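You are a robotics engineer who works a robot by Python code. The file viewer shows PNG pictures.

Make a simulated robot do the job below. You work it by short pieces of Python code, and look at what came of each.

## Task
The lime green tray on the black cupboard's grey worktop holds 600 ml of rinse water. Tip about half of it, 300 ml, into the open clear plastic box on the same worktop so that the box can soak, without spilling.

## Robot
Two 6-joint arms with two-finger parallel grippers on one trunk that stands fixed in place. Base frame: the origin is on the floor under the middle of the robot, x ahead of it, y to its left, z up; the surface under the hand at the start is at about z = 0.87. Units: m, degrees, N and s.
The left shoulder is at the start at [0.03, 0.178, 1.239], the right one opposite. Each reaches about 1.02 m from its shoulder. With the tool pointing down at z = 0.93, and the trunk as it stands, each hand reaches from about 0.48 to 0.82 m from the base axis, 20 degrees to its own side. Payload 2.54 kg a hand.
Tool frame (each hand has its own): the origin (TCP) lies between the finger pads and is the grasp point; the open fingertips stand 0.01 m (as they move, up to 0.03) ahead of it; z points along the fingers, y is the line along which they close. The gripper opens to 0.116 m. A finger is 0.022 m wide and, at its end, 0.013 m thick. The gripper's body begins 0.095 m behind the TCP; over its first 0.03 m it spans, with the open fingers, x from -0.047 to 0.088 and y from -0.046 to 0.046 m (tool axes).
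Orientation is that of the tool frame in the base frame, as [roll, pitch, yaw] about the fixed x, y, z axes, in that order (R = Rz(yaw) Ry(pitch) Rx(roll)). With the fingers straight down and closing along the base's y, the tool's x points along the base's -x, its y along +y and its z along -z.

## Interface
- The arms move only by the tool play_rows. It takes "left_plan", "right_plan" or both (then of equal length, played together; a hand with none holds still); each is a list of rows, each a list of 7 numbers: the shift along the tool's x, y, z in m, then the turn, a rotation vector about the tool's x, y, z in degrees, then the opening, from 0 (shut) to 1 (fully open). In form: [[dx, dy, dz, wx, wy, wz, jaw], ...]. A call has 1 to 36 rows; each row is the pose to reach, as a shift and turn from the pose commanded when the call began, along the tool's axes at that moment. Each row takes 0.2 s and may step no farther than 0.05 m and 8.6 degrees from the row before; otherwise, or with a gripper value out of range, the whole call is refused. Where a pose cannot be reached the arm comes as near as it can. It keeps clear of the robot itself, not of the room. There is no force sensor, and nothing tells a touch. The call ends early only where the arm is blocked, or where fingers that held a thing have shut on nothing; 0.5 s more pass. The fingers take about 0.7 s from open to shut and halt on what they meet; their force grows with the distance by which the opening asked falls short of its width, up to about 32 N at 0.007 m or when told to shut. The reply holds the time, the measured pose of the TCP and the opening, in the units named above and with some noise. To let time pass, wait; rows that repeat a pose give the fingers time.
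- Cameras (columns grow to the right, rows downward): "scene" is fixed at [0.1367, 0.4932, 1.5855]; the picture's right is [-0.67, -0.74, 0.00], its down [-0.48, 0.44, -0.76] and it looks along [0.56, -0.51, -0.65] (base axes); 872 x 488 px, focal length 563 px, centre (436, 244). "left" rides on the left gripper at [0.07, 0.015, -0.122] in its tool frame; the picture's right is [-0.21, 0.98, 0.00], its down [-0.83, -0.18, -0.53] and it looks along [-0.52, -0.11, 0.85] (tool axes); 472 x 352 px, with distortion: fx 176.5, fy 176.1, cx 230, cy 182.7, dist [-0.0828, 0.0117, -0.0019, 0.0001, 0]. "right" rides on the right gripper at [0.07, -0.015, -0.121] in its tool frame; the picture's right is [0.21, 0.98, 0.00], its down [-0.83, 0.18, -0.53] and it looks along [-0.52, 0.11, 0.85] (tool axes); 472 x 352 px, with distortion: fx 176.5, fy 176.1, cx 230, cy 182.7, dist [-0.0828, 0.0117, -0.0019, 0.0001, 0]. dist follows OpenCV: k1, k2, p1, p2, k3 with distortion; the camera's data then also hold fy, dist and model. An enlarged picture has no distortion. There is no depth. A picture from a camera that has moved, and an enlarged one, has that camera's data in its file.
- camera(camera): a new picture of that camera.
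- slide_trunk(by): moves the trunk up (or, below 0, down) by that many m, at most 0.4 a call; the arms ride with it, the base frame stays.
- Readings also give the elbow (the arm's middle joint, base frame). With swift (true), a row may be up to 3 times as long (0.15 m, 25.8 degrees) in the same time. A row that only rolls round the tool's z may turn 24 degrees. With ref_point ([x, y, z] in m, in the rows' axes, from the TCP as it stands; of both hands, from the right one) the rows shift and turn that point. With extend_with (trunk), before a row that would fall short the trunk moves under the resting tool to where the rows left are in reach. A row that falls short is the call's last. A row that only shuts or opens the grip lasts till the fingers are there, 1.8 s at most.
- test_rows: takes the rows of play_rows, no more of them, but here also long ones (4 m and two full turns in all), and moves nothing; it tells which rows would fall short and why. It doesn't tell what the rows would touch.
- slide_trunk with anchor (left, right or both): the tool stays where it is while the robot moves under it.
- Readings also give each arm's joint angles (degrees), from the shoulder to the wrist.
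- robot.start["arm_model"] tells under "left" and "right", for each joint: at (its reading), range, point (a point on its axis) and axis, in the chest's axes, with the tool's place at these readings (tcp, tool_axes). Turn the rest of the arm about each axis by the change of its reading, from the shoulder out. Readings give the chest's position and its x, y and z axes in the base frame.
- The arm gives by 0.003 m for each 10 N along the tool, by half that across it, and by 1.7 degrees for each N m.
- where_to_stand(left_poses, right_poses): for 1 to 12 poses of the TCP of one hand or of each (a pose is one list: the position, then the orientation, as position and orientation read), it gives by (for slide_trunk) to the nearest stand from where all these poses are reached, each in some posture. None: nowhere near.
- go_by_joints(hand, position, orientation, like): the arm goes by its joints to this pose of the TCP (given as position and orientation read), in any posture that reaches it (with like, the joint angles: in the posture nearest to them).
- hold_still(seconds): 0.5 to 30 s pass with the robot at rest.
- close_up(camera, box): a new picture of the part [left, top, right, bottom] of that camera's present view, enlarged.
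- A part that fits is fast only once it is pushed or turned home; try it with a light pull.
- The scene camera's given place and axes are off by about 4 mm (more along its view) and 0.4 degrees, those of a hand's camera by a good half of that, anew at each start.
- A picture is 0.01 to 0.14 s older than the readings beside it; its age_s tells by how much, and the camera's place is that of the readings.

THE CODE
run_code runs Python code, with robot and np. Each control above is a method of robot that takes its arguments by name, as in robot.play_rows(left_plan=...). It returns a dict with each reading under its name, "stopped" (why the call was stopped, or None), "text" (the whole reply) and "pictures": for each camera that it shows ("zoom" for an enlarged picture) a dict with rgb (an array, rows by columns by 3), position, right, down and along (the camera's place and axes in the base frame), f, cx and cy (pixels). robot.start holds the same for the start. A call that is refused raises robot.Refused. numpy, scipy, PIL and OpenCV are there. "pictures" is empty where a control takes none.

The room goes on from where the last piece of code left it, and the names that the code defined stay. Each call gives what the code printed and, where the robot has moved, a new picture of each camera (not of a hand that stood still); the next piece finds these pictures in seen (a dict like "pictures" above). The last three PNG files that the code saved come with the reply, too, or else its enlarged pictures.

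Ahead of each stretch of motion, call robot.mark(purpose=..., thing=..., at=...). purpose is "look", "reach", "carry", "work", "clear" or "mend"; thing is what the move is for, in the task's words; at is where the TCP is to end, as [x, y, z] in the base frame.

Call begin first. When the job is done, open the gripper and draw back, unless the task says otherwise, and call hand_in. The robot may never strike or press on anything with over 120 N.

Request:
begin()

```text
The code runs in /workdir/runs/start0.
t: 0.0
left_position: [0.4888, 0.3056, 1.2742]
left_orientation: [180.0, 0.0, 180.0]
left_width: 0.1164
left_joint angles: [15.5, 8.6, 0.0, 101.9, 0.0, 89.9, -15.5]
left_elbow: [0.0811, 0.1938, 1.5906]
right_position: [0.4818, -0.1209, 1.238]
right_orientation: [-179.9, -0.1, 180.0]
right_width: 0.1163
right_joint angles: [-7.3, 6.8, 0.0, 108.8, 0.0, 89.9, 7.3]
right_elbow: [0.0694, -0.1757, 1.5906]
trunk travel left (down, up): [-0.287, 0.253]
chest position: [0.0029, 0.0, 1.2385]
chest axes: [[1.0, 0.0, -0.0024], [0.0, 1.0, -0.0004], [0.0024, 0.0004, 1.0]]
at 0 s; pictures: scene, right, left
```

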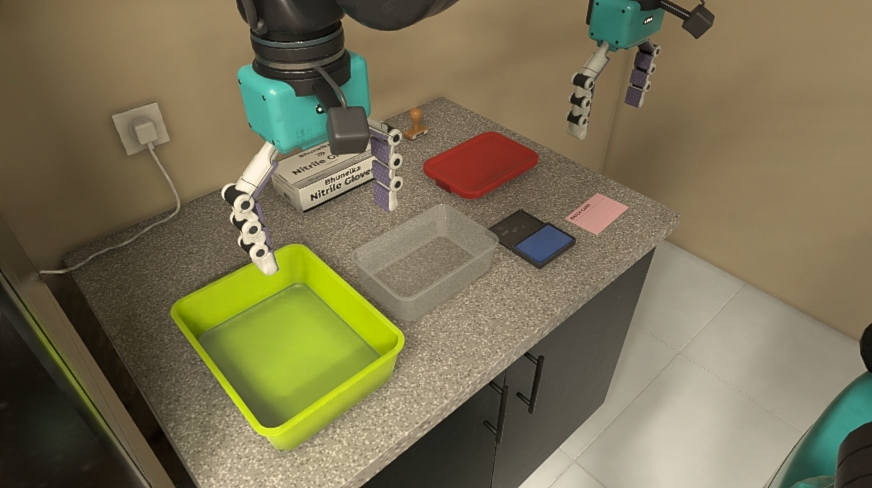

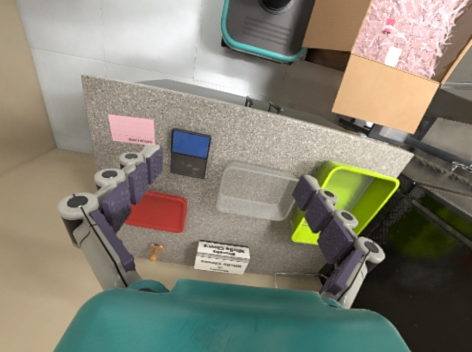

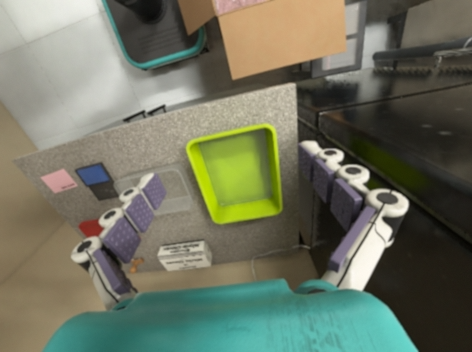

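```python
import json
from PIL import Image
print(robot.start.keys())
print(robot.start['arm_model'])
for k,p in robot.start['pictures'].items():
    print(k,{a:b for a,b in p.items() if a!='rgb'})
z1=robot.close_up(camera='scene',box=[150,220,430,470])['pictures']['zoom']
print({a:b for a,b in z1.items() if a!='rgb'}, z1['rgb'].shape)
z2=robot.close_up(camera='scene',box=[330,180,530,340])['pictures']['zoom']
z3=robot.close_up(camera='left',box=[165,105,305,240])['pictures']['zoom']
for n,z in (('z1',z1),('z2',z2),('z3',z3)):
    Image.fromarray(z['rgb']).save(n+'.png')
```

```text
dict_keys(['stopped', 'text', 't', 'left_position', 'left_orientation', 'left_width', 'left_joint angles', 'left_elbow', 'right_position', 'right_orientation', 'right_width', 'right_joint angles', 'right_elbow', 'trunk travel left (down, up)', 'chest position', 'chest axes', 'pictures', 'arm_model'])
{'left': {'at': [15.5, 8.58, 0.0, 101.9, -0.01, 89.88, -15.49], 'range': [[-129.0, 129.0], [-52.0, 84.0], [0.0, 0.0], [28.0, 167.0], [-164.0, 164.0], [-115.0, 115.0], [-172.0, 172.0]], 'point': [[0.0274, 0.1776, -0.1623], [0.027, 0.1776, 0.0015], [0.0421, 0.1818, 0.1064], [0.0771, 0.1915, 0.3512], [0.385, 0.2769, 0.2847], [0.4813, 0.3037, 0.2849], [0.4816, 0.3037, 0.2199]], 'axis': [[-0.0024, -0.0004, 1.0], [0.0, 0.0, 0.0], [0.0, 0.0, 0.0], [0.0, 0.0, 0.0], [-0.9636, -0.2673, -0.0024], [-0.2673, 0.9636, -0.0001], [-0.0044, -0.0011, 1.0]], 'slides': [False, False, False, False, False, False, False], 'tcp': [0.4824, 0.3039, 0.04], 'tool_axes': [[-1.0, -0.0003, -0.0044], [-0.0003, 1.0, 0.0011], [0.0044, 0.0011, -1.0]]}, 'right': {'at': [-7.26, 6.81, 0.0, 108.8, -0.01, 89.92, 7.26], 'range': [[-129.0, 129.0], [-52.0, 84.0], [0.0, 0.0], [28.0, 167.0], [-164.0, 164.0], [-115.0, 115.0], [-172.0, 172.0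]], 'point': [[0.0274, -0.1786, -0.1624], [0.027, -0.1787, 0.0013], [0.0393, -0.1771, 0.1067], [0.0678, -0.1735, 0.3525], [0.3745, -0.1345, 0.248], [0.4737, -0.1218, 0.2483], [0.474, -0.1218, 0.1833]], 'axis': [[0.0024, 0.0004, -1.0], [0.0, 0.0, 0.0], [0.0, 0.0, 0.0], [0.0, 0.0, 0.0], [0.992, 0.1264, 0.0024], [-0.1264, 0.992, -0.0001], [0.0038, 0.0004, -1.0]], 'slides': [False, False, False, False, False, False, False], 'tcp': [0.4747, -0.1217, 0.0033], 'tool_axes': [[-1.0, 0.0, -0.0038], [0.0, 1.0, 0.0004], [0.0038, 0.0004, -1.0]]}}
scene {'position': array([0.1367, 0.4932, 1.5855]), 'right': array([-0.6718, -0.7408,  0.    ]), 'down': array([-0.4822,  0.4372, -0.7592]), 'along': array([ 0.5624, -0.51  , -0.6509]), 'f': 562.9, 'cx': 436.0, 'cy': 244.0, 'age_s': 0.112}
right {'position': array([ 0.411 , -0.1351,  1.3599]), 'right': array([-2.152e-01,  9.766e-01,  6.000e-04]), 'down': array([0.8272, 0.1819, 0.5317]), 'along': array([ 0.5192,  0.115 , -0.8469]), 'f': 176.5, 'cx': 230.0, 'cy': 182.7, 'fy': 176.1, 'dist': array([-0.0828,  0.0117, -0.0019,  0.0001,  0.    ]), 'model': 'radial', 'age_s': 0.103}
left {'position': array([0.4185, 0.3206, 1.3946]), 'right': array([2.145e-01, 9.768e-01, 3.000e-04]), 'down': array([ 0.8269, -0.1818,  0.5321]), 'along': array([ 0.5197, -0.1138, -0.8467]), 'f': 176.5, 'cx': 230.0, 'cy': 182.7, 'fy': 176.1, 'dist': array([-0.0828,  0.0117, -0.0019,  0.0001,  0.    ]), 'model': 'radial', 'age_s': 0.132}
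{'position': array([0.1367, 0.4932, 1.5855]), 'right': array([-0.6718, -0.7408,  0.    ]), 'down': array([-0.4822,  0.4372, -0.7592]), 'along': array([ 0.5624, -0.51  , -0.6509]), 'f': 1098.8, 'cx': 721.0, 'cy': 46.8, 'age_s': 0.112} (488, 872, 3)
at 0 s; pictures: z1.png, z2.png, z3.png
```

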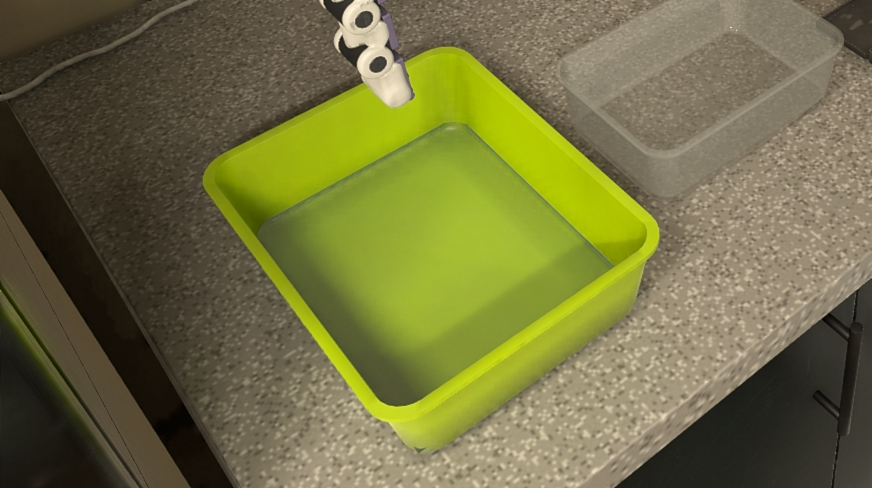

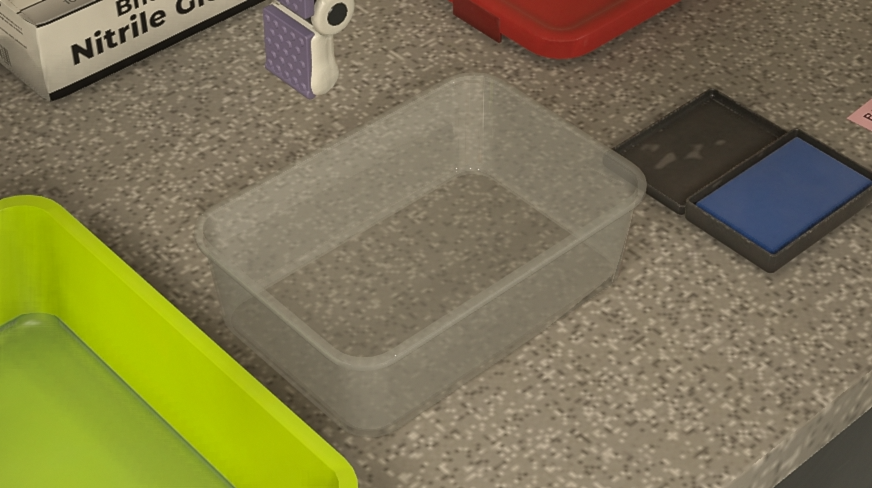

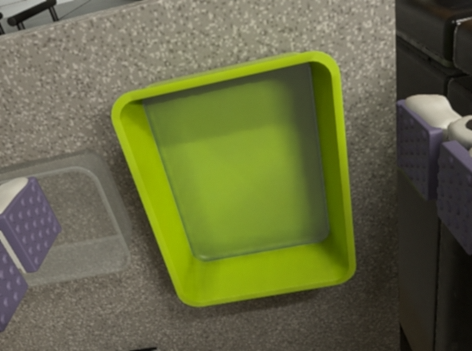

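```python
import cv2
from scipy.spatial.transform import Rotation as Rot
def proj(c,P):
    P=np.atleast_2d(np.asarray(P,float)); d=P-c['position']
    x=d@c['right']/(d@c['along']); y=d@c['down']/(d@c['along'])
    if 'dist' in c:
        k1,k2,p1,p2,k3=c['dist']; r2=x*x+y*y; k=1+k1*r2+k2*r2*r2+k3*r2**3
        x,y=x*k+2*p1*x*y+p2*(r2+2*x*x), y*k+p1*(r2+2*y*y)+2*p2*x*y
    return np.stack([c['cx']+c['f']*x,c['cy']+c.get('fy',c['f'])*y],-1)
def ray(c,u,v):
    if 'dist' in c:
        K=np.array([[c['f'],0,c['cx']],[0,c['fy'],c['cy']],[0,0,1]])
        x,y=cv2.undistortPoints(np.array([[[u,v]]],float),K,np.array(c['dist']))[0,0]
    else: x,y=(u-c['cx'])/c['f'],(v-c['cy'])/c.get('fy',c['f'])
    d=c['along']+x*c['right']+y*c['down']; return d/np.linalg.norm(d)
def onz(c,u,v,z):
    d=ray(c,u,v); return c['position']+d*(z-c['position'][2])/d[2]
def tri(obs):
    A=np.zeros((3,3));b=np.zeros(3)
    for c,u,v in obs:
        d=ray(c,u,v);M=np.eye(3)-np.outer(d,d);A+=M;b+=M@c['position']
    P=np.linalg.solve(A,b)
    return P,[np.round(proj(c,P)[0]-[u,v],1) for c,u,v in obs]
def ortho(c,z,xr,yr,res=0.001):
    xs=np.arange(xr[1],xr[0],-res); ys=np.arange(yr[1],yr[0],-res)
    Y,X=np.meshgrid(ys,xs); uv=proj(c,np.stack([X.ravel(),Y.ravel(),np.full(X.size,z)],1)).astype(np.float32)
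    return cv2.remap(c['rgb'],uv[:,0].reshape(X.shape),uv[:,1].reshape(X.shape),cv2.INTER_CUBIC)
def save(n,a): Image.fromarray(np.ascontiguousarray(a)).save(n+'.png')
def zoom(cam,box): return robot.close_up(camera=cam,box=box)['pictures']['zoom']
np.set_printoptions(precision=4,suppress=True,linewidth=150)
S0=robot.start['pictures']
z4=zoom('right',[205,140,415,260]); z5=zoom('right',[205,150,315,232])
z6=zoom('left',[90,135,220,232])
for z in (z3,z4,z5,z6): print({a:b for a,b in z.items() if a!='rgb'})
save('a',cv2.resize(z4['rgb'],None,fx=2,fy=2,interpolation=cv2.INTER_CUBIC))
save('b',cv2.resize(z5['rgb'],None,fx=2,fy=2,interpolation=cv2.INTER_CUBIC))
save('c',np.hstack([ortho(S0[k],0.87,(0.2,1.1),(-0.5,0.6),0.002) for k in ('scene','left','right')]))
```

```text
{'position': array([0.4185, 0.3206, 1.3946]), 'right': array([0.2145, 0.9768, 0.0003]), 'down': array([ 0.8269, -0.1818,  0.5321]), 'along': array([ 0.5197, -0.1138, -0.8467]), 'f': 445.1, 'cx': 222.7, 'cy': 201.9, 'age_s': 0.132}
{'position': array([ 0.411 , -0.1351,  1.3599]), 'right': array([-0.2152,  0.9766,  0.0006]), 'down': array([0.8272, 0.1819, 0.5317]), 'along': array([ 0.5192,  0.115 , -0.8469]), 'f': 358.9, 'cx': 51.7, 'cy': 134.0, 'age_s': 0.103}
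{'position': array([ 0.411 , -0.1351,  1.3599]), 'right': array([-0.2152,  0.9766,  0.0006]), 'down': array([0.8272, 0.1819, 0.5317]), 'along': array([ 0.5192,  0.115 , -0.8469]), 'f': 734.4, 'cx': 106.7, 'cy': 138.8, 'age_s': 0.103}
{'position': array([0.4185, 0.3206, 1.3946]), 'right': array([0.2145, 0.9768, 0.0003]), 'down': array([ 0.8269, -0.1818,  0.5321]), 'along': array([ 0.5197, -0.1138, -0.8467]), 'f': 599.2, 'cx': 505.9, 'cy': 171.2, 'age_s': 0.132}
at 0 s; pictures: a.png, b.png, c.png
```

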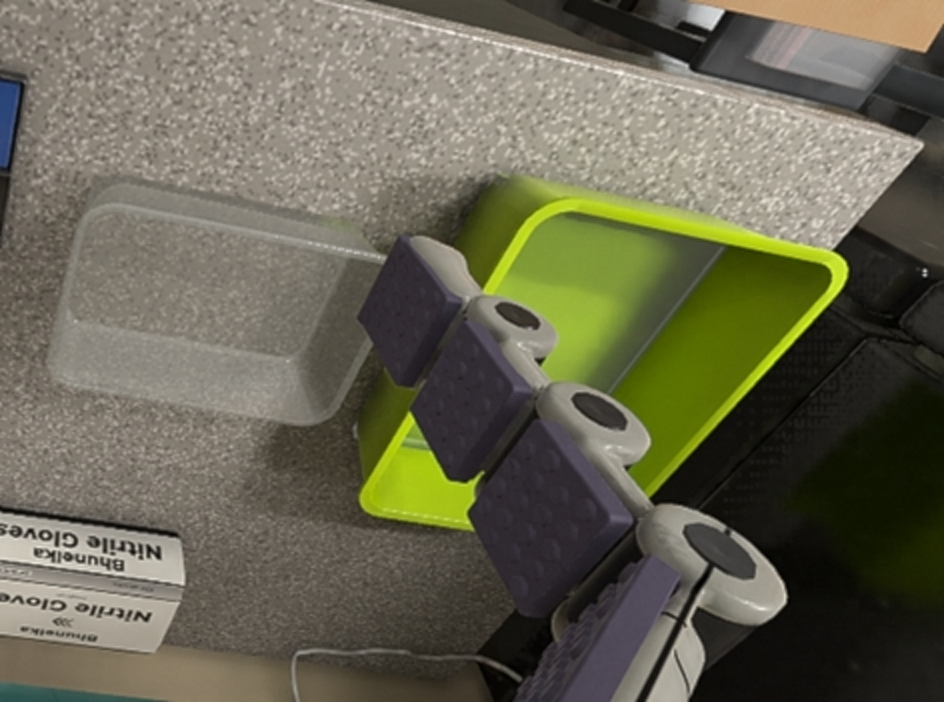

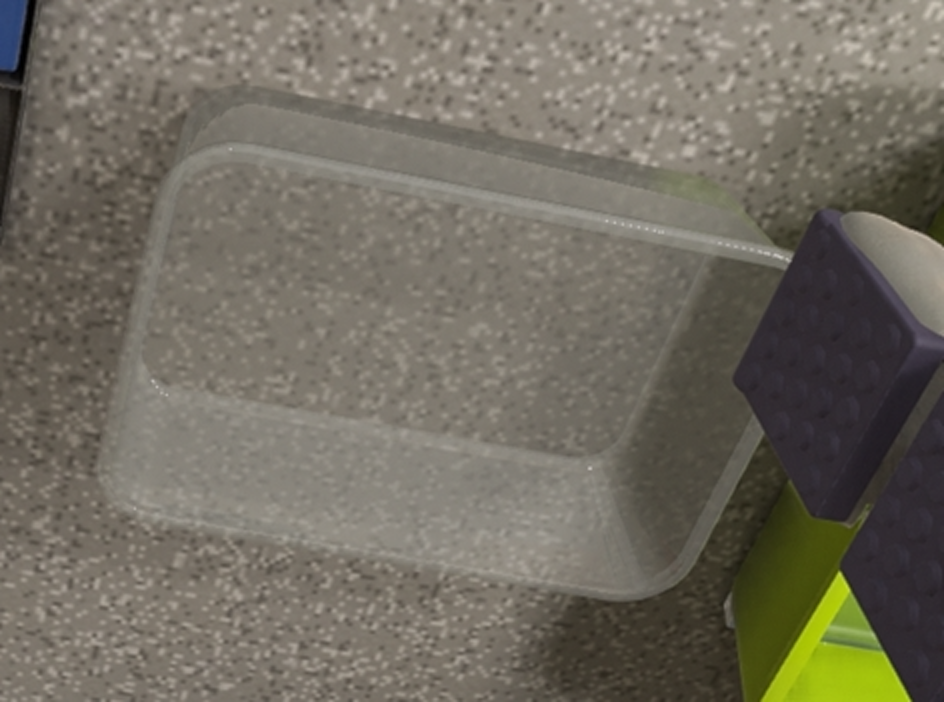

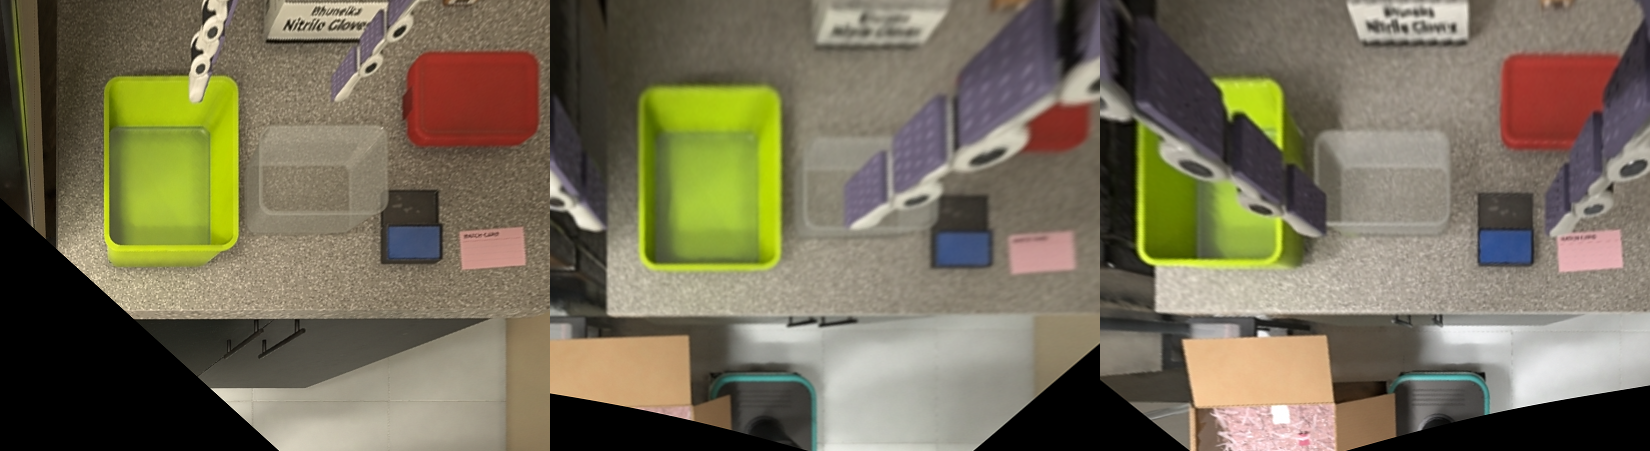

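```python
# worktop height check: ink pad / card corners
zs=zoom('scene',[480,180,700,280]); zr=zoom('right',[70,60,220,185]); zl=zoom('left',[10,140,130,215])
save('a',zs['rgb']); save('b',np.hstack([cv2.resize(z['rgb'],None,fx=2,fy=2,interpolation=cv2.INTER_CUBIC) for z in (zr,zl)]))
def grid(im,xr,yr,res,step=0.05):
    im=im.copy()
    for x in np.arange(np.ceil(xr[0]/step)*step,xr[1],step):
        r=int(round((xr[1]-x)/res)); im[r:r+1,::3]=(255,0,0); cv2.putText(im,'%.2f'%x,(0,r),0,0.4,(255,255,255),1)
    for y in np.arange(np.ceil(yr[0]/step)*step,yr[1],step):
        r=int(round((yr[1]-y)/res)); im[::3,r:r+1]=(255,0,0); cv2.putText(im,'%.2f'%y,(r,10),0,0.4,(255,255,255),1)
    return im
xr,yr=(0.5,0.9),(0.12,0.45)
save('c',np.hstack([grid(ortho(k,0.96,xr,yr,0.0006),xr,yr,0.0006) for k in (z1,z3,z4)]))
```

```text
at 0 s; pictures: a.png, b.png, c.png
```

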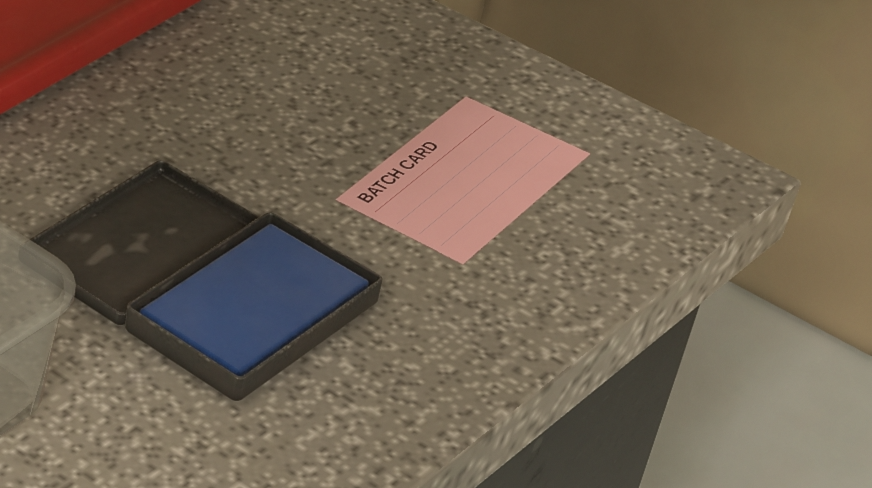

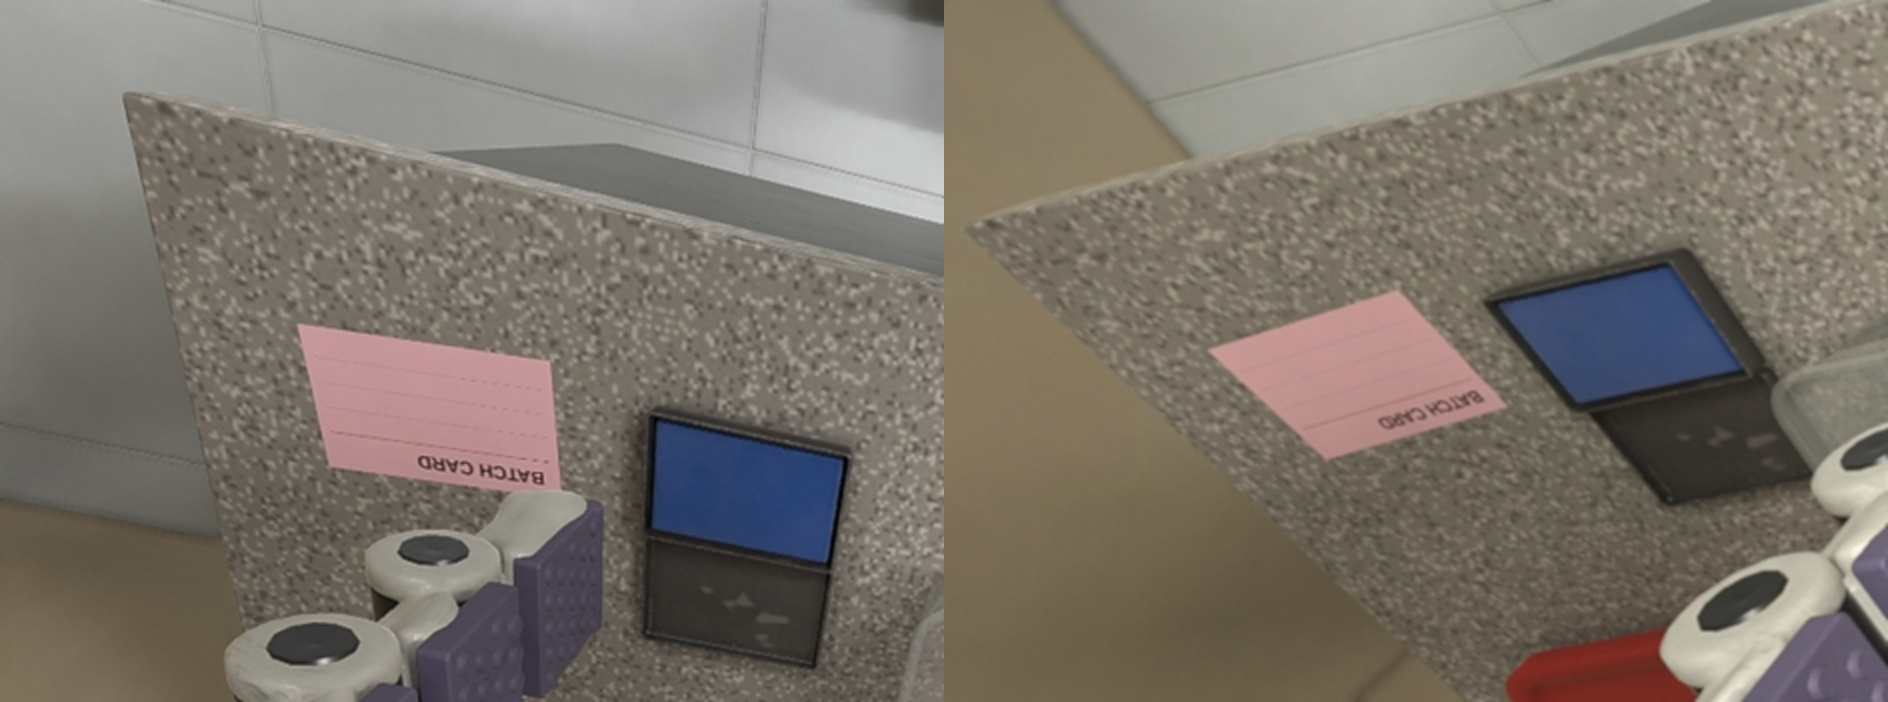

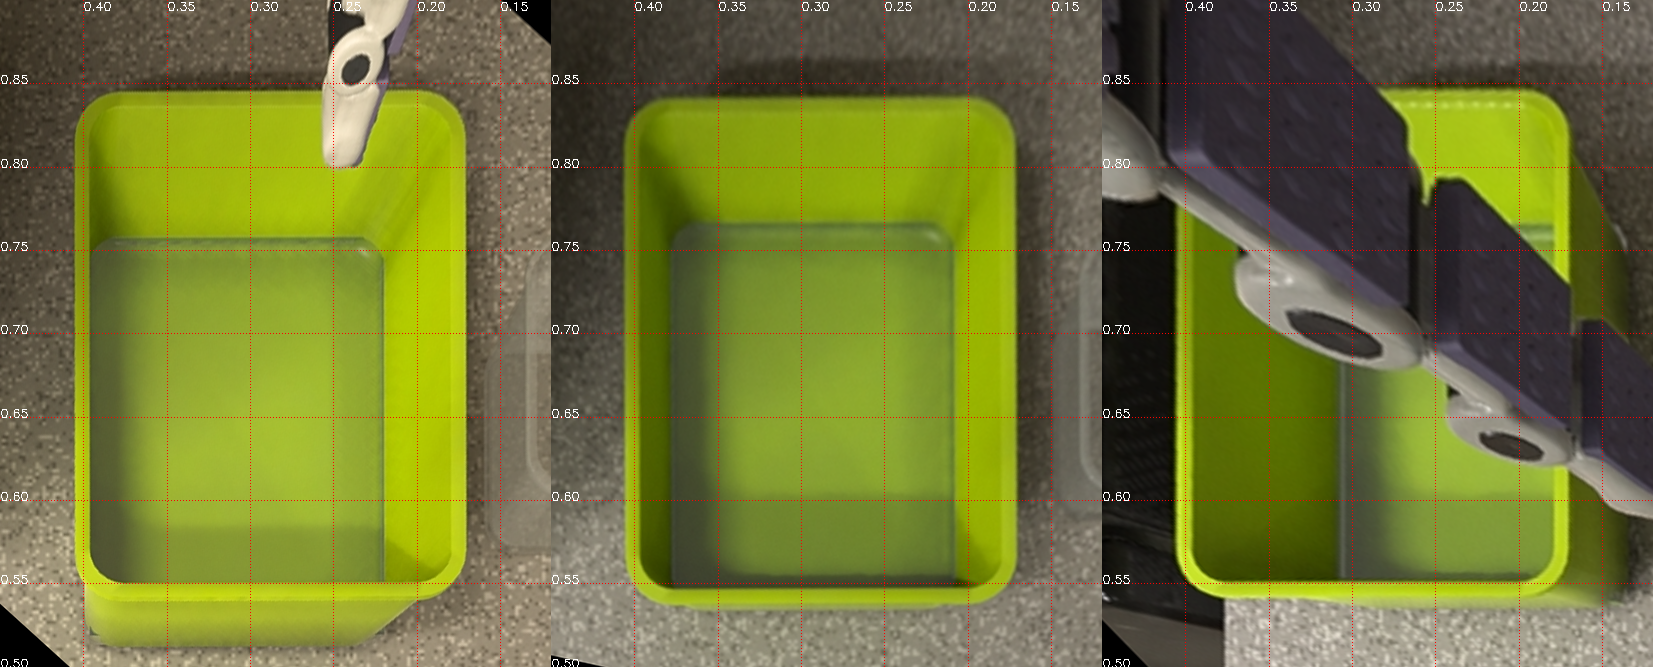

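```python
for o in [[(zs,590,154),(zr,298/2,324/2),(zl,(1209-944)/2,351/2)],[(zs,464,264),(zr,549/2,362/2),(zl,(1399-944)/2,291/2)],[(zs,466,96),(zr,329/2,466/2),(zl,(1326-944)/2,459/2)],[(zs,336,200),(zr,560/2,492/2),(zl,(1507-944)/2,406/2)]]:
    print(tri(o))
xr,yr=(0.5,0.9),(0.12,0.45)
save('a',np.hstack([grid(ortho(k,0.884,xr,yr,0.0006),xr,yr,0.0006) for k in (z1,z3,z4)]))
xr,yr=(0.56,0.84),(-0.16,0.18)
save('b',np.hstack([grid(ortho(k,0.935,xr,yr,0.0006),xr,yr,0.0006) for k in (z2,z6,z5)]))
save('c',np.hstack([grid(ortho(k,0.872,xr,yr,0.0006),xr,yr,0.0006) for k in (z2,z6,z5)]))
```

```text
(array([ 0.5639, -0.4378,  0.8785]), [array([0.2, 0.7]), array([ 0.1, -0.3]), array([-0.2,  0.7])])
(array([ 0.5553, -0.3142,  0.8774]), [array([-0.3,  0.8]), array([ 0.1, -0.8]), array([-0.2,  1. ])])
(array([ 0.6383, -0.4329,  0.8784]), [array([0.9, 1.5]), array([ 0.4, -0.2]), array([-0.4,  1.1])])
(array([ 0.6288, -0.3093,  0.8767]), [array([2.8, 2.2]), array([0.4, 1.4]), array([-0.2,  0.4])])
at 0 s; pictures: a.png, b.png, c.png
```

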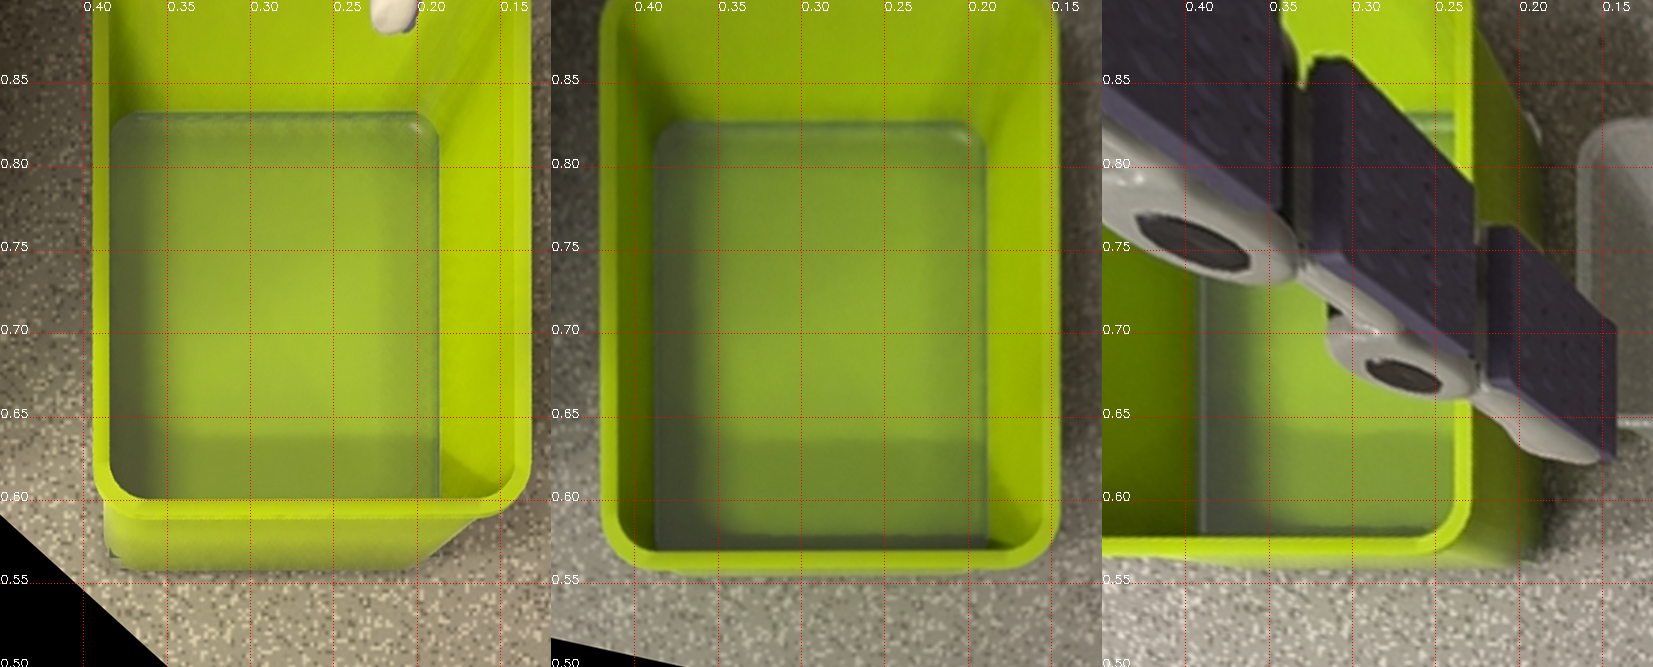

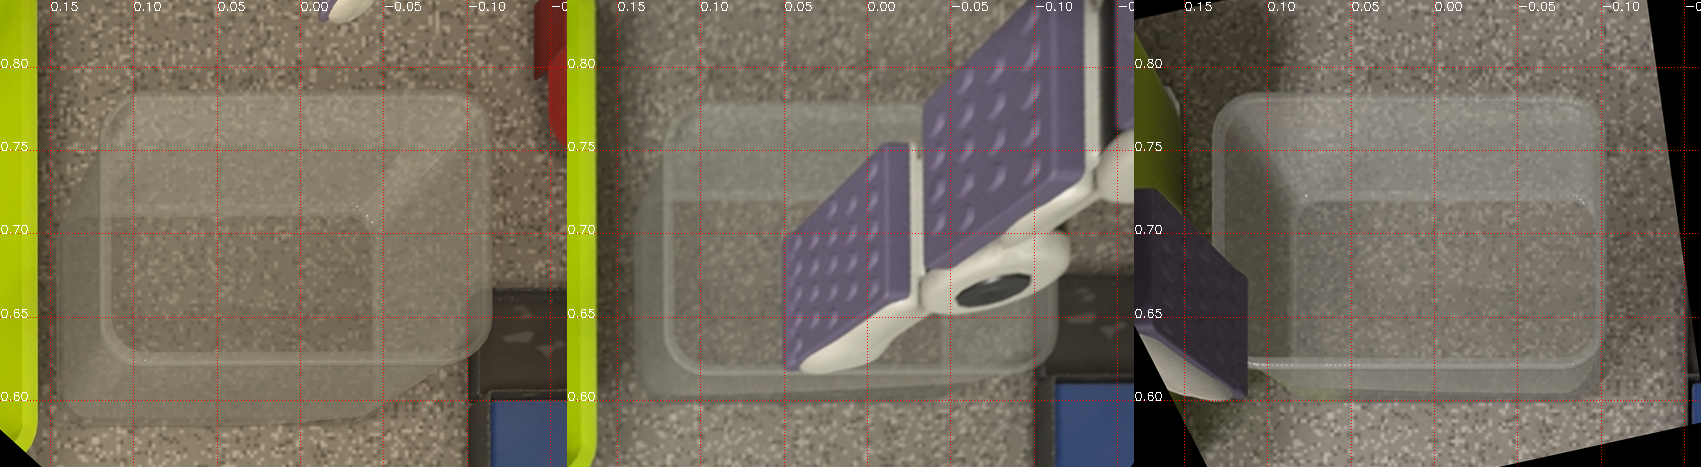

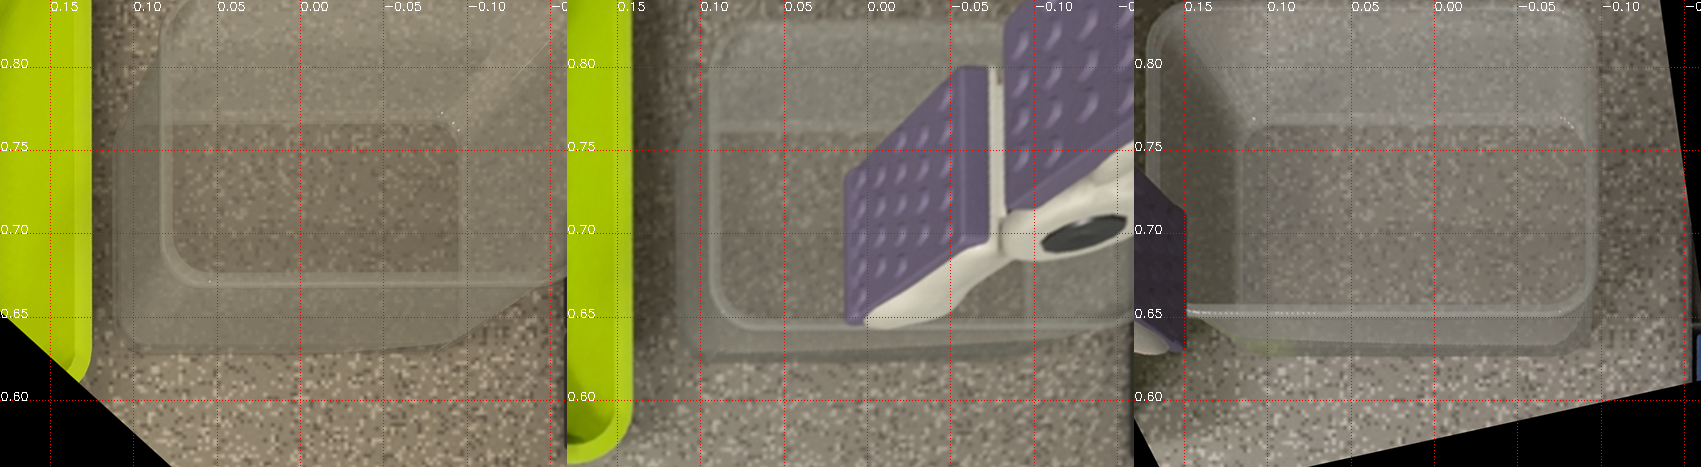

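```python
za=zoom('scene',[235,395,345,457]); zb=zoom('scene',[540,20,720,145]); zc=zoom('scene',[335,305,445,385])
save('a',za['rgb']);save('b',zb['rgb']);save('c',zc['rgb'])
```

```text
at 0 s; pictures: a.png, b.png, c.png
```

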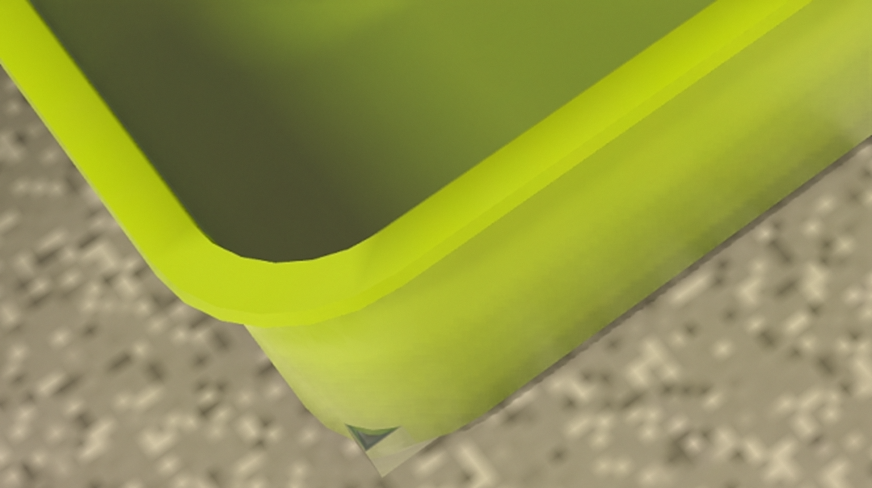

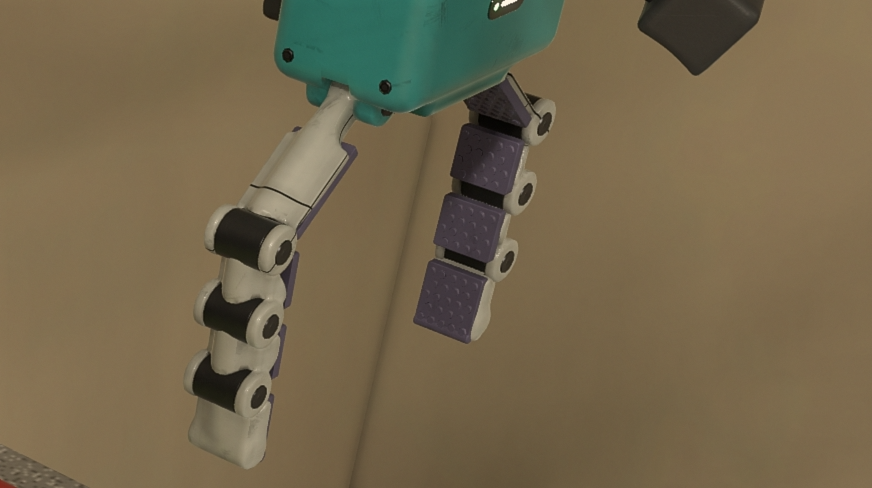

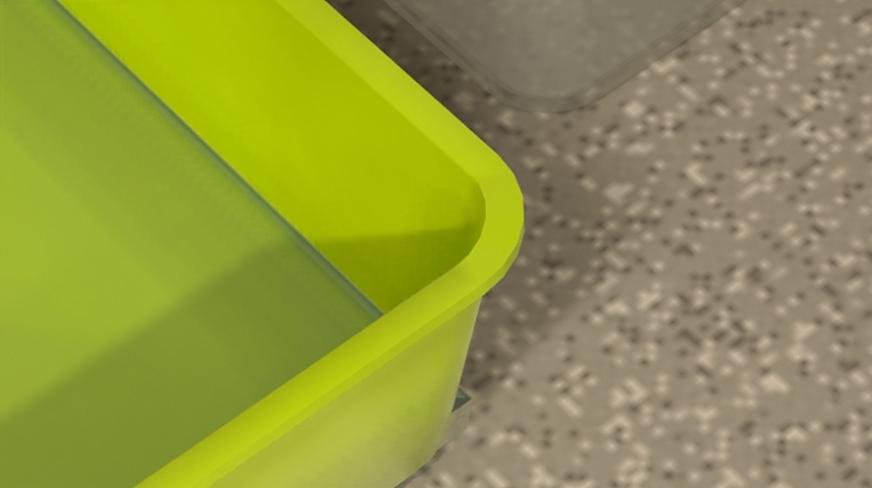

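```python
from scipy.optimize import least_squares, brentq
for z in (0.876,0.878):
    print('bottom',onz(za,382,477,z),onz(zc,466,426,z),onz(z5,729/2,625/2,z))
for z in (0.887,0.889):
    print('top',onz(za,366,451,z),onz(zc,471,397,z),onz(z5,724/2,602/2,z))
def limeness(rgb):
    a=rgb.astype(float); return (a[...,1]-a[...,2])
def prof(c,z,fixed,axis,lo,hi):
    t=np.arange(lo,hi,0.0002); out=[]
    for f in fixed:
        P=np.zeros((len(t),3));P[:,axis]=t;P[:,1-axis]=f;P[:,2]=z
        uv=proj(c,P).astype(np.float32)
        out.append(cv2.remap(c['rgb'].astype(np.float32),uv[None,:,0],uv[None,:,1],cv2.INTER_LINEAR)[0])
    return t,np.mean(out,0)
from scipy.ndimage import gaussian_filter1d as gf
from scipy.signal import find_peaks
def edges(c,z,fixed,axis,lo,hi):
    t,p=prof(c,z,fixed,axis,lo,hi); g=np.linalg.norm(gf(p,3,axis=0,order=1),axis=1)
    i,_=find_peaks(g,height=0.7,prominence=0.4); return [(round(t[k],4),round(float(g[k]),1)) for k in i]
for nm,c in (('scene',z1),('left',z3),('right',z4)):
    print(nm)
    for xs in (np.linspace(0.58,0.61,20),np.linspace(0.77,0.80,20)):
        print('  L',edges(c,0.96,xs,1,0.39,0.415),' R',edges(c,0.96,xs,1,0.16,0.19))
    for ys in (np.linspace(0.33,0.36,20),np.linspace(0.26,0.28,20)):
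        print('  N',edges(c,0.96,ys,0,0.53,0.56),' F',edges(c,0.96,ys,0,0.825,0.855))
    print(' water L',edges(c,0.888,np.linspace(0.62,0.66,20),1,0.38,0.395),'R',edges(c,0.888,np.linspace(0.66,0.7,20),1,0.18,0.195),'F',edges(c,0.888,np.linspace(0.245,0.26,20),0,0.815,0.84))
```

```text
bottom [0.5638 0.3837 0.876 ] [0.5649 0.1894 0.876 ] [0.8401 0.2011 0.876 ]
bottom [0.5626 0.384  0.878 ] [0.5637 0.1902 0.878 ] [0.8383 0.1997 0.878 ]
top [0.5631 0.385  0.887 ] [0.5642 0.1877 0.887 ] [0.8176 0.1857 0.887 ]
top [0.5619 0.3853 0.889 ] [0.563  0.1885 0.889 ] [0.8159 0.1843 0.889 ]
scene
  L [(np.float64(0.3964), 17.0), (np.float64(0.4052), 11.8), (np.float64(0.4106), 1.7), (np.float64(0.414), 0.8)]  R [(np.float64(0.1606), 0.9), (np.float64(0.1704), 17.1), (np.float64(0.1796), 3.6)]
  L [(np.float64(0.3968), 6.1), (np.float64(0.4054), 9.5)]  R [(np.float64(0.1644), 1.3), (np.float64(0.1708), 13.9), (np.float64(0.1802), 1.9)]
  N [(np.float64(0.5396), 4.1), (np.float64(0.5504), 6.9)]  F [(np.float64(0.835), 1.1), (np.float64(0.8372), 2.2), (np.float64(0.8454), 10.0), (np.float64(0.8538), 1.3)]
  N [(np.float64(0.5398), 3.3), (np.float64(0.5506), 5.9)]  F [(np.float64(0.8374), 2.1), (np.float64(0.8458), 11.3), (np.float64(0.852), 1.0)]
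 water L [(np.float64(0.3852), 16.5), (np.float64(0.3942), 5.5)] R [(np.float64(0.1884), 8.0)] F [(np.float64(0.8294), 5.7)]
left
  L [(np.float64(0.397), 9.0), (np.float64(0.4058), 6.9), (np.float64(0.4126), 0.8)]  R [(np.float64(0.1708), 9.7), (np.float64(0.18), 2.5)]
  L [(np.float64(0.3976), 2.6), (np.float64(0.4064), 6.2)]  R [(np.float64(0.1714), 8.9), (np.float64(0.181), 1.2)]
  N [(np.float64(0.5342), 4.2), (np.float64(0.5376), 3.6), (np.float64(0.547), 10.5), (np.float64(0.5564), 0.9)]  F [(np.float64(0.8334), 1.2), (np.float64(0.8416), 5.6)]
  N [(np.float64(0.5346), 3.3), (np.float64(0.5382), 3.6), (np.float64(0.5472), 9.9), (np.float64(0.5556), 3.2)]  F [(np.float64(0.8338), 1.3), (np.float64(0.8418), 5.9)]
 water L [(np.float64(0.3878), 2.7)] R [(np.float64(0.1894), 4.2), (np.float64(0.193), 1.4)] F [(np.float64(0.8204), 1.2), (np.float64(0.8246), 2.8)]
right
  L [(np.float64(0.3962), 9.3), (np.float64(0.4022), 2.8), (np.float64(0.4058), 16.2)]  R [(np.float64(0.1704), 12.0), (np.float64(0.179), 6.3)]
  L [(np.float64(0.4058), 3.2), (np.float64(0.4128), 0.8)]  R [(np.float64(0.1702), 10.2), (np.float64(0.1788), 1.6)]
  N [(np.float64(0.5316), 1.0), (np.float64(0.5414), 6.4), (np.float64(0.5512), 13.8)]  F []
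  N [(np.float64(0.5356), 2.4), (np.float64(0.542), 3.4), (np.float64(0.5512), 11.9), (np.float64(0.5586), 0.9)]  F [(np.float64(0.8354), 2.6), (np.float64(0.8392), 1.5), (np.float64(0.8466), 6.7)]
 water L [(np.float64(0.3834), 2.0), (np.float64(0.3872), 3.0)] R [] F [(np.float64(0.8184), 4.0), (np.float64(0.8252), 2.1), (np.float64(0.8296), 3.7)]
at 0 s; pictures: none, as the robot has not moved
```

```python
zd=zoom('left',[240,0,472,300]); ze=zoom('right',[300,100,472,330]); zf=zoom('scene',[0,140,330,488])
save('a',np.hstack([cv2.resize(z['rgb'],None,fx=2,fy=2,interpolation=cv2.INTER_CUBIC) for z in (zd,ze)]))
save('b',zf['rgb'])
# pads of right hand's far finger (plane y = tcp_y - width/2)
def onplane(c,u,v,p0,n):
    d=ray(c,u,v); return c['position']+d*((np.array(p0)-c['position'])@n)/(d@n)
for uv in [(414,321),(468,342),(431,260),(485,281),(434,244),(490,262),(446,194),(502,211),(451,175),(506,193),(464,124),(520,143)]:
    print(uv,onplane(zb,*uv,[0,-0.1209-0.058,0],np.array([0,1.,0]))-np.array([0.4818,-0.1209,1.238]))
```

```text
(414, 321) [ 0.0103 -0.058  -0.0084]
(468, 342) [-0.0114 -0.058  -0.0083]
(431, 260) [ 0.0094 -0.058   0.0147]
(485, 281) [-0.0119 -0.058   0.0145]
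(434, 244) [ 0.0097 -0.058   0.0205]
(490, 262) [-0.012  -0.058   0.0214]
(446, 194) [ 0.0096 -0.058   0.0384]
(502, 211) [-0.0116 -0.058   0.0393]
(451, 175) [ 0.0094 -0.058   0.0451]
(506, 193) [-0.0114 -0.058   0.0455]
(464, 124) [ 0.0091 -0.058   0.0627]
(520, 143) [-0.0118 -0.058   0.0625]
at 0 s; pictures: a.png, b.png
```

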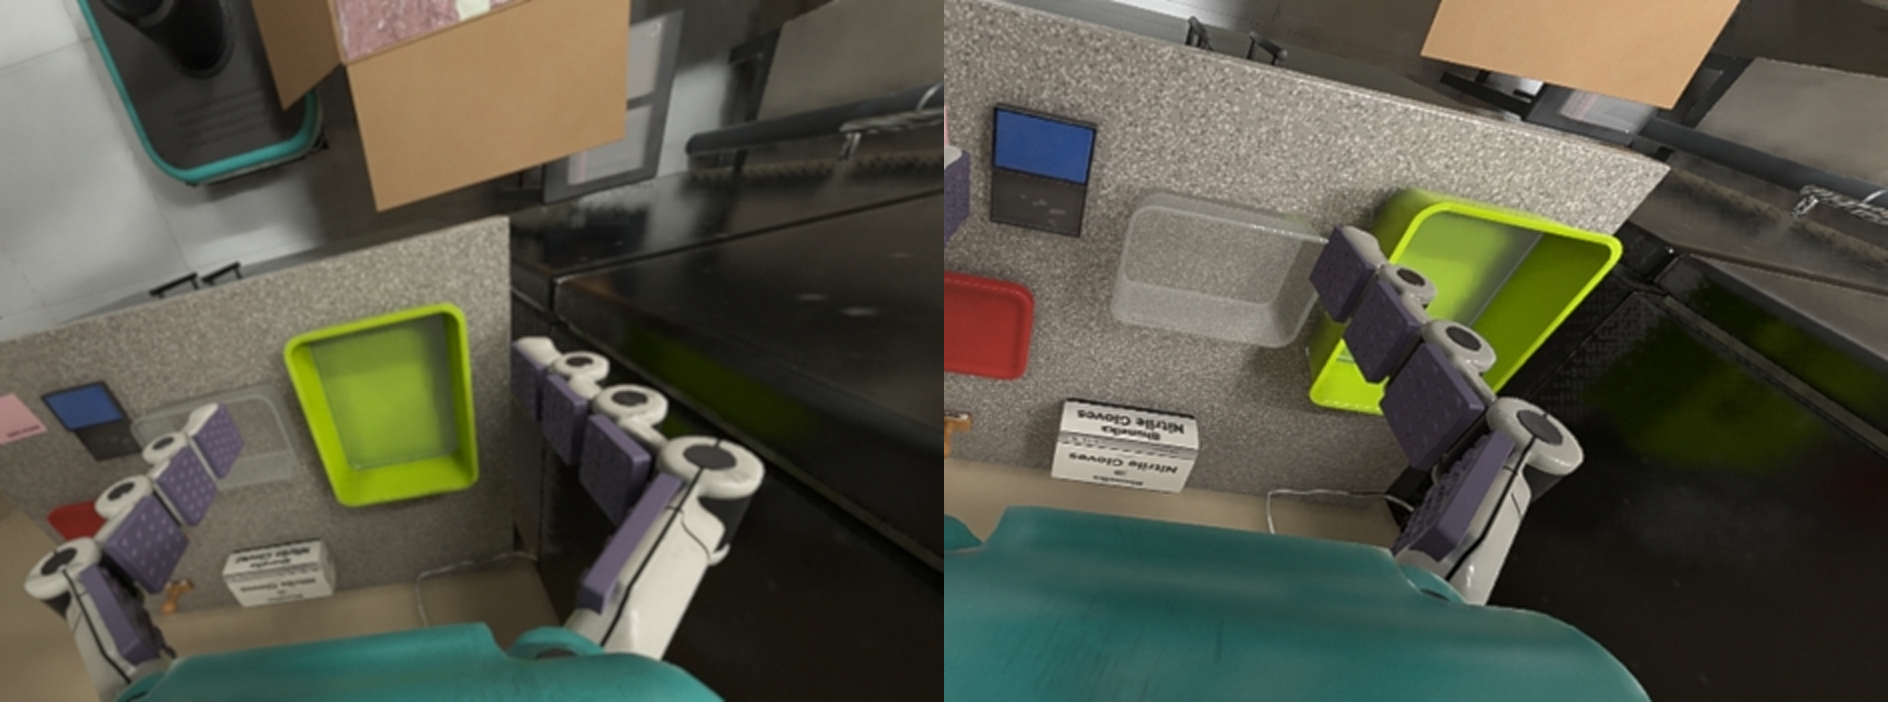

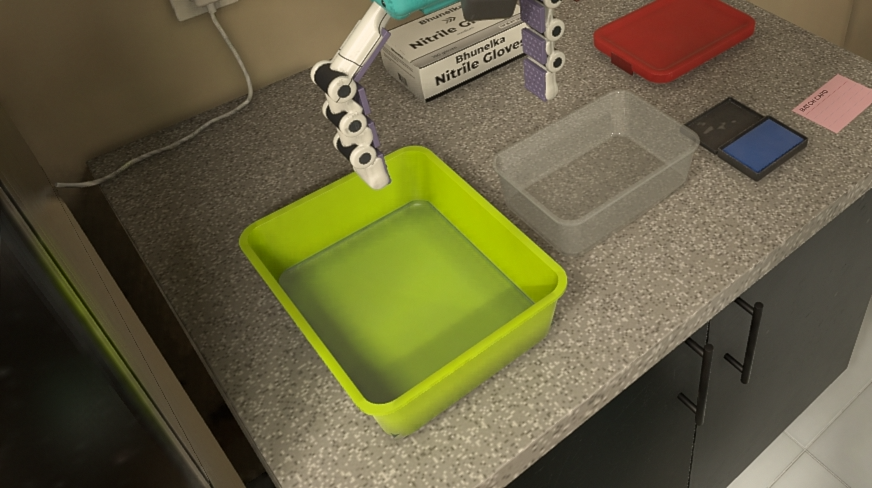

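```python
print('fridge',tri([(zd,560/2,277/2),(ze,(1675-944)/2,252/2)]))
def H(p,R=np.eye(3)):
    T=np.eye(4);T[:3,:3]=R;T[:3,3]=p;return T
def RV(v): return Rot.from_rotvec(np.radians(v)).as_matrix()
def rv(R): return np.degrees(Rot.from_matrix(R).as_rotvec())
def pose(r,h): return H(r[h+'_position'],Rot.from_euler('xyz',r[h+'_orientation'],degrees=True).as_matrix())
inv=np.linalg.inv
HANDS=('left','right')
cmd={h:pose(robot.start,h) for h in HANDS}
DOWN=np.diag([-1.,1,-1])
T0=H([0.692,0.2883,0.960],RV([0,0,0.17]))
def grip(s,lean=6.0,dx=-0.017,depth=0.010):
    R=RV([-s*lean,0,0])@DOWN
    return H(np.array([dx,s*0.113,-0.001])+depth*R[:,2],R)
G={'left':grip(1),'right':grip(-1)}
print(G)
def mkrows(h,Ts,jaws):
    out=[]
    for T,j in zip(Ts,jaws):
        D=inv(cmd[h])@T; out.append([float(x) for x in (*D[:3,3],*rv(D[:3,:3]),j)])
    return out
def play(TL,TR,jaws):
    if np.isscalar(jaws): jaws=[jaws]*len(TL)
    r=robot.play_rows(left_plan=mkrows('left',TL,jaws),right_plan=mkrows('right',TR,jaws))
    cmd['left'],cmd['right']=TL[-1],TR[-1]
    print('t',r['t'],'stopped',r['stopped'])
    for h in HANDS:
        P=pose(r,h); print(' ',h,r[h+'_position'],'w',r[h+'_width'],'err',P[:3,3]-cmd[h][:3,3],rv(P[:3,:3]@cmd[h][:3,:3].T).round(2))
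    if r['stopped']: print(r['text'])
    return r
def test(TL,TR,j=0):
    return robot.test_rows(left_plan=mkrows('left',TL,[j]*len(TL)),right_plan=mkrows('right',TR,[j]*len(TL)))
# volume models
gx=(np.arange(200)+.5)/100-1; gz=(np.arange(60)+.5)/60
def cavity(top,bot,h,rt=0,rb=0):
    X,Y,Z=np.meshgrid(gx,gx,gz,indexing='ij')
    a=bot[0]+(top[0]-bot[0])*Z;b=bot[1]+(top[1]-bot[1])*Z;r=rb+(rt-rb)*Z
    x,y=X*a,Y*b; ok=np.hypot(np.maximum(abs(x)-(a-r),0),np.maximum(abs(y)-(b-r),0))<=r+1e-9
    k=rt*(1-0.5**.5)
    return dict(P=np.stack([x[ok],y[ok],((Z-1)*h)[ok]],1),w=(4*a*b*h/200/200/60)[ok]*1e6,lip=np.array([-top[0]+k,-top[1]+k,0]))
CAV={'taper':cavity((.143,.1085),(.132,.0975),.083),'straight':cavity((.1335,.099),(.1335,.099),.083),'round':cavity((.143,.1085),(.132,.0975),.083,.022,.018)}
def tiltR(a): return RV(np.array([1,-1,0])/2**.5*a)
def held(c,R): 
    up=R[2]; return c['w'][c['P']@up<c['lip']@up].sum()
for a in (24,26,28,30,32,34,35,36,37,38,39): print(a,{k:round(held(c,tiltR(a))) for k,c in CAV.items()})
LIP=np.array([-0.1366,-0.102,0])
def trayat(lip,a):
    R=tiltR(a)@T0[:3,:3]; return H(np.array(lip)-R@LIP,R)
keys=[H([0,0,0.08])@T0,T0,H([0,0,0.11])@T0,trayat([0.70,0.02,1.06],10),trayat([0.70,0.02,1.04],28),trayat([0.70,0.02,1.03],42)]
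print(test([k@G['left'] for k in keys],[k@G['right'] for k in keys])['text'])
for k in keys: print((k@G['left'])[:3,3],(k@G['right'])[:3,3],(k@[-.13,-.095,-.085,1])[:3])
```

```text
fridge (array([0.5593, 0.5436, 0.9004]), [array([0. , 1.9]), array([ 1.2, -1.8])])
{'left': array([[-1.    ,  0.    ,  0.    , -0.017 ],
       [ 0.    ,  0.9945, -0.1045,  0.112 ],
       [ 0.    , -0.1045, -0.9945, -0.0109],
       [ 0.    ,  0.    ,  0.    ,  1.    ]]), 'right': array([[-1.    ,  0.    ,  0.    , -0.017 ],
       [ 0.    ,  0.9945,  0.1045, -0.112 ],
       [ 0.    ,  0.1045, -0.9945, -0.0109],
       [ 0.    ,  0.    ,  0.    ,  1.    ]])}
24 {'taper': 802, 'straight': 947, 'round': 924}
26 {'taper': 661, 'straight': 797, 'round': 774}
28 {'taper': 546, 'straight': 673, 'round': 652}
30 {'taper': 455, 'straight': 572, 'round': 551}
32 {'taper': 380, 'straight': 488, 'round': 469}
34 {'taper': 320, 'straight': 419, 'round': 401}
35 {'taper': 293, 'straight': 389, 'round': 371}
36 {'taper': 269, 'straight': 361, 'round': 344}
37 {'taper': 248, 'straight': 336, 'round': 319}
38 {'taper': 227, 'straight': 312, 'round': 296}
39 {'taper': 209, 'straight': 291, 'round': 275}
every row is in reach
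[0.6747 0.4002 1.0291] [0.6753 0.1763 1.0291] [0.5623 0.1929 0.955 ]
[0.6747 0.4002 0.9491] [0.6753 0.1763 0.9491] [0.5623 0.1929 0.875 ]
[0.6747 0.4002 1.0591] [0.6753 0.1763 1.0591] [0.5623 0.1929 0.985 ]
[0.8178 0.2331 1.0901] [0.8201 0.0109 1.0627] [0.7169 0.0374 0.978 ]
[0.8031 0.2184 1.141 ] [0.8168 0.0076 1.0669] [0.734  0.0544 0.9695]
[0.7813 0.1967 1.1796] [0.8107 0.0014 1.0739] [0.7451 0.0655 0.9733]
at 0 s; pictures: scene
```

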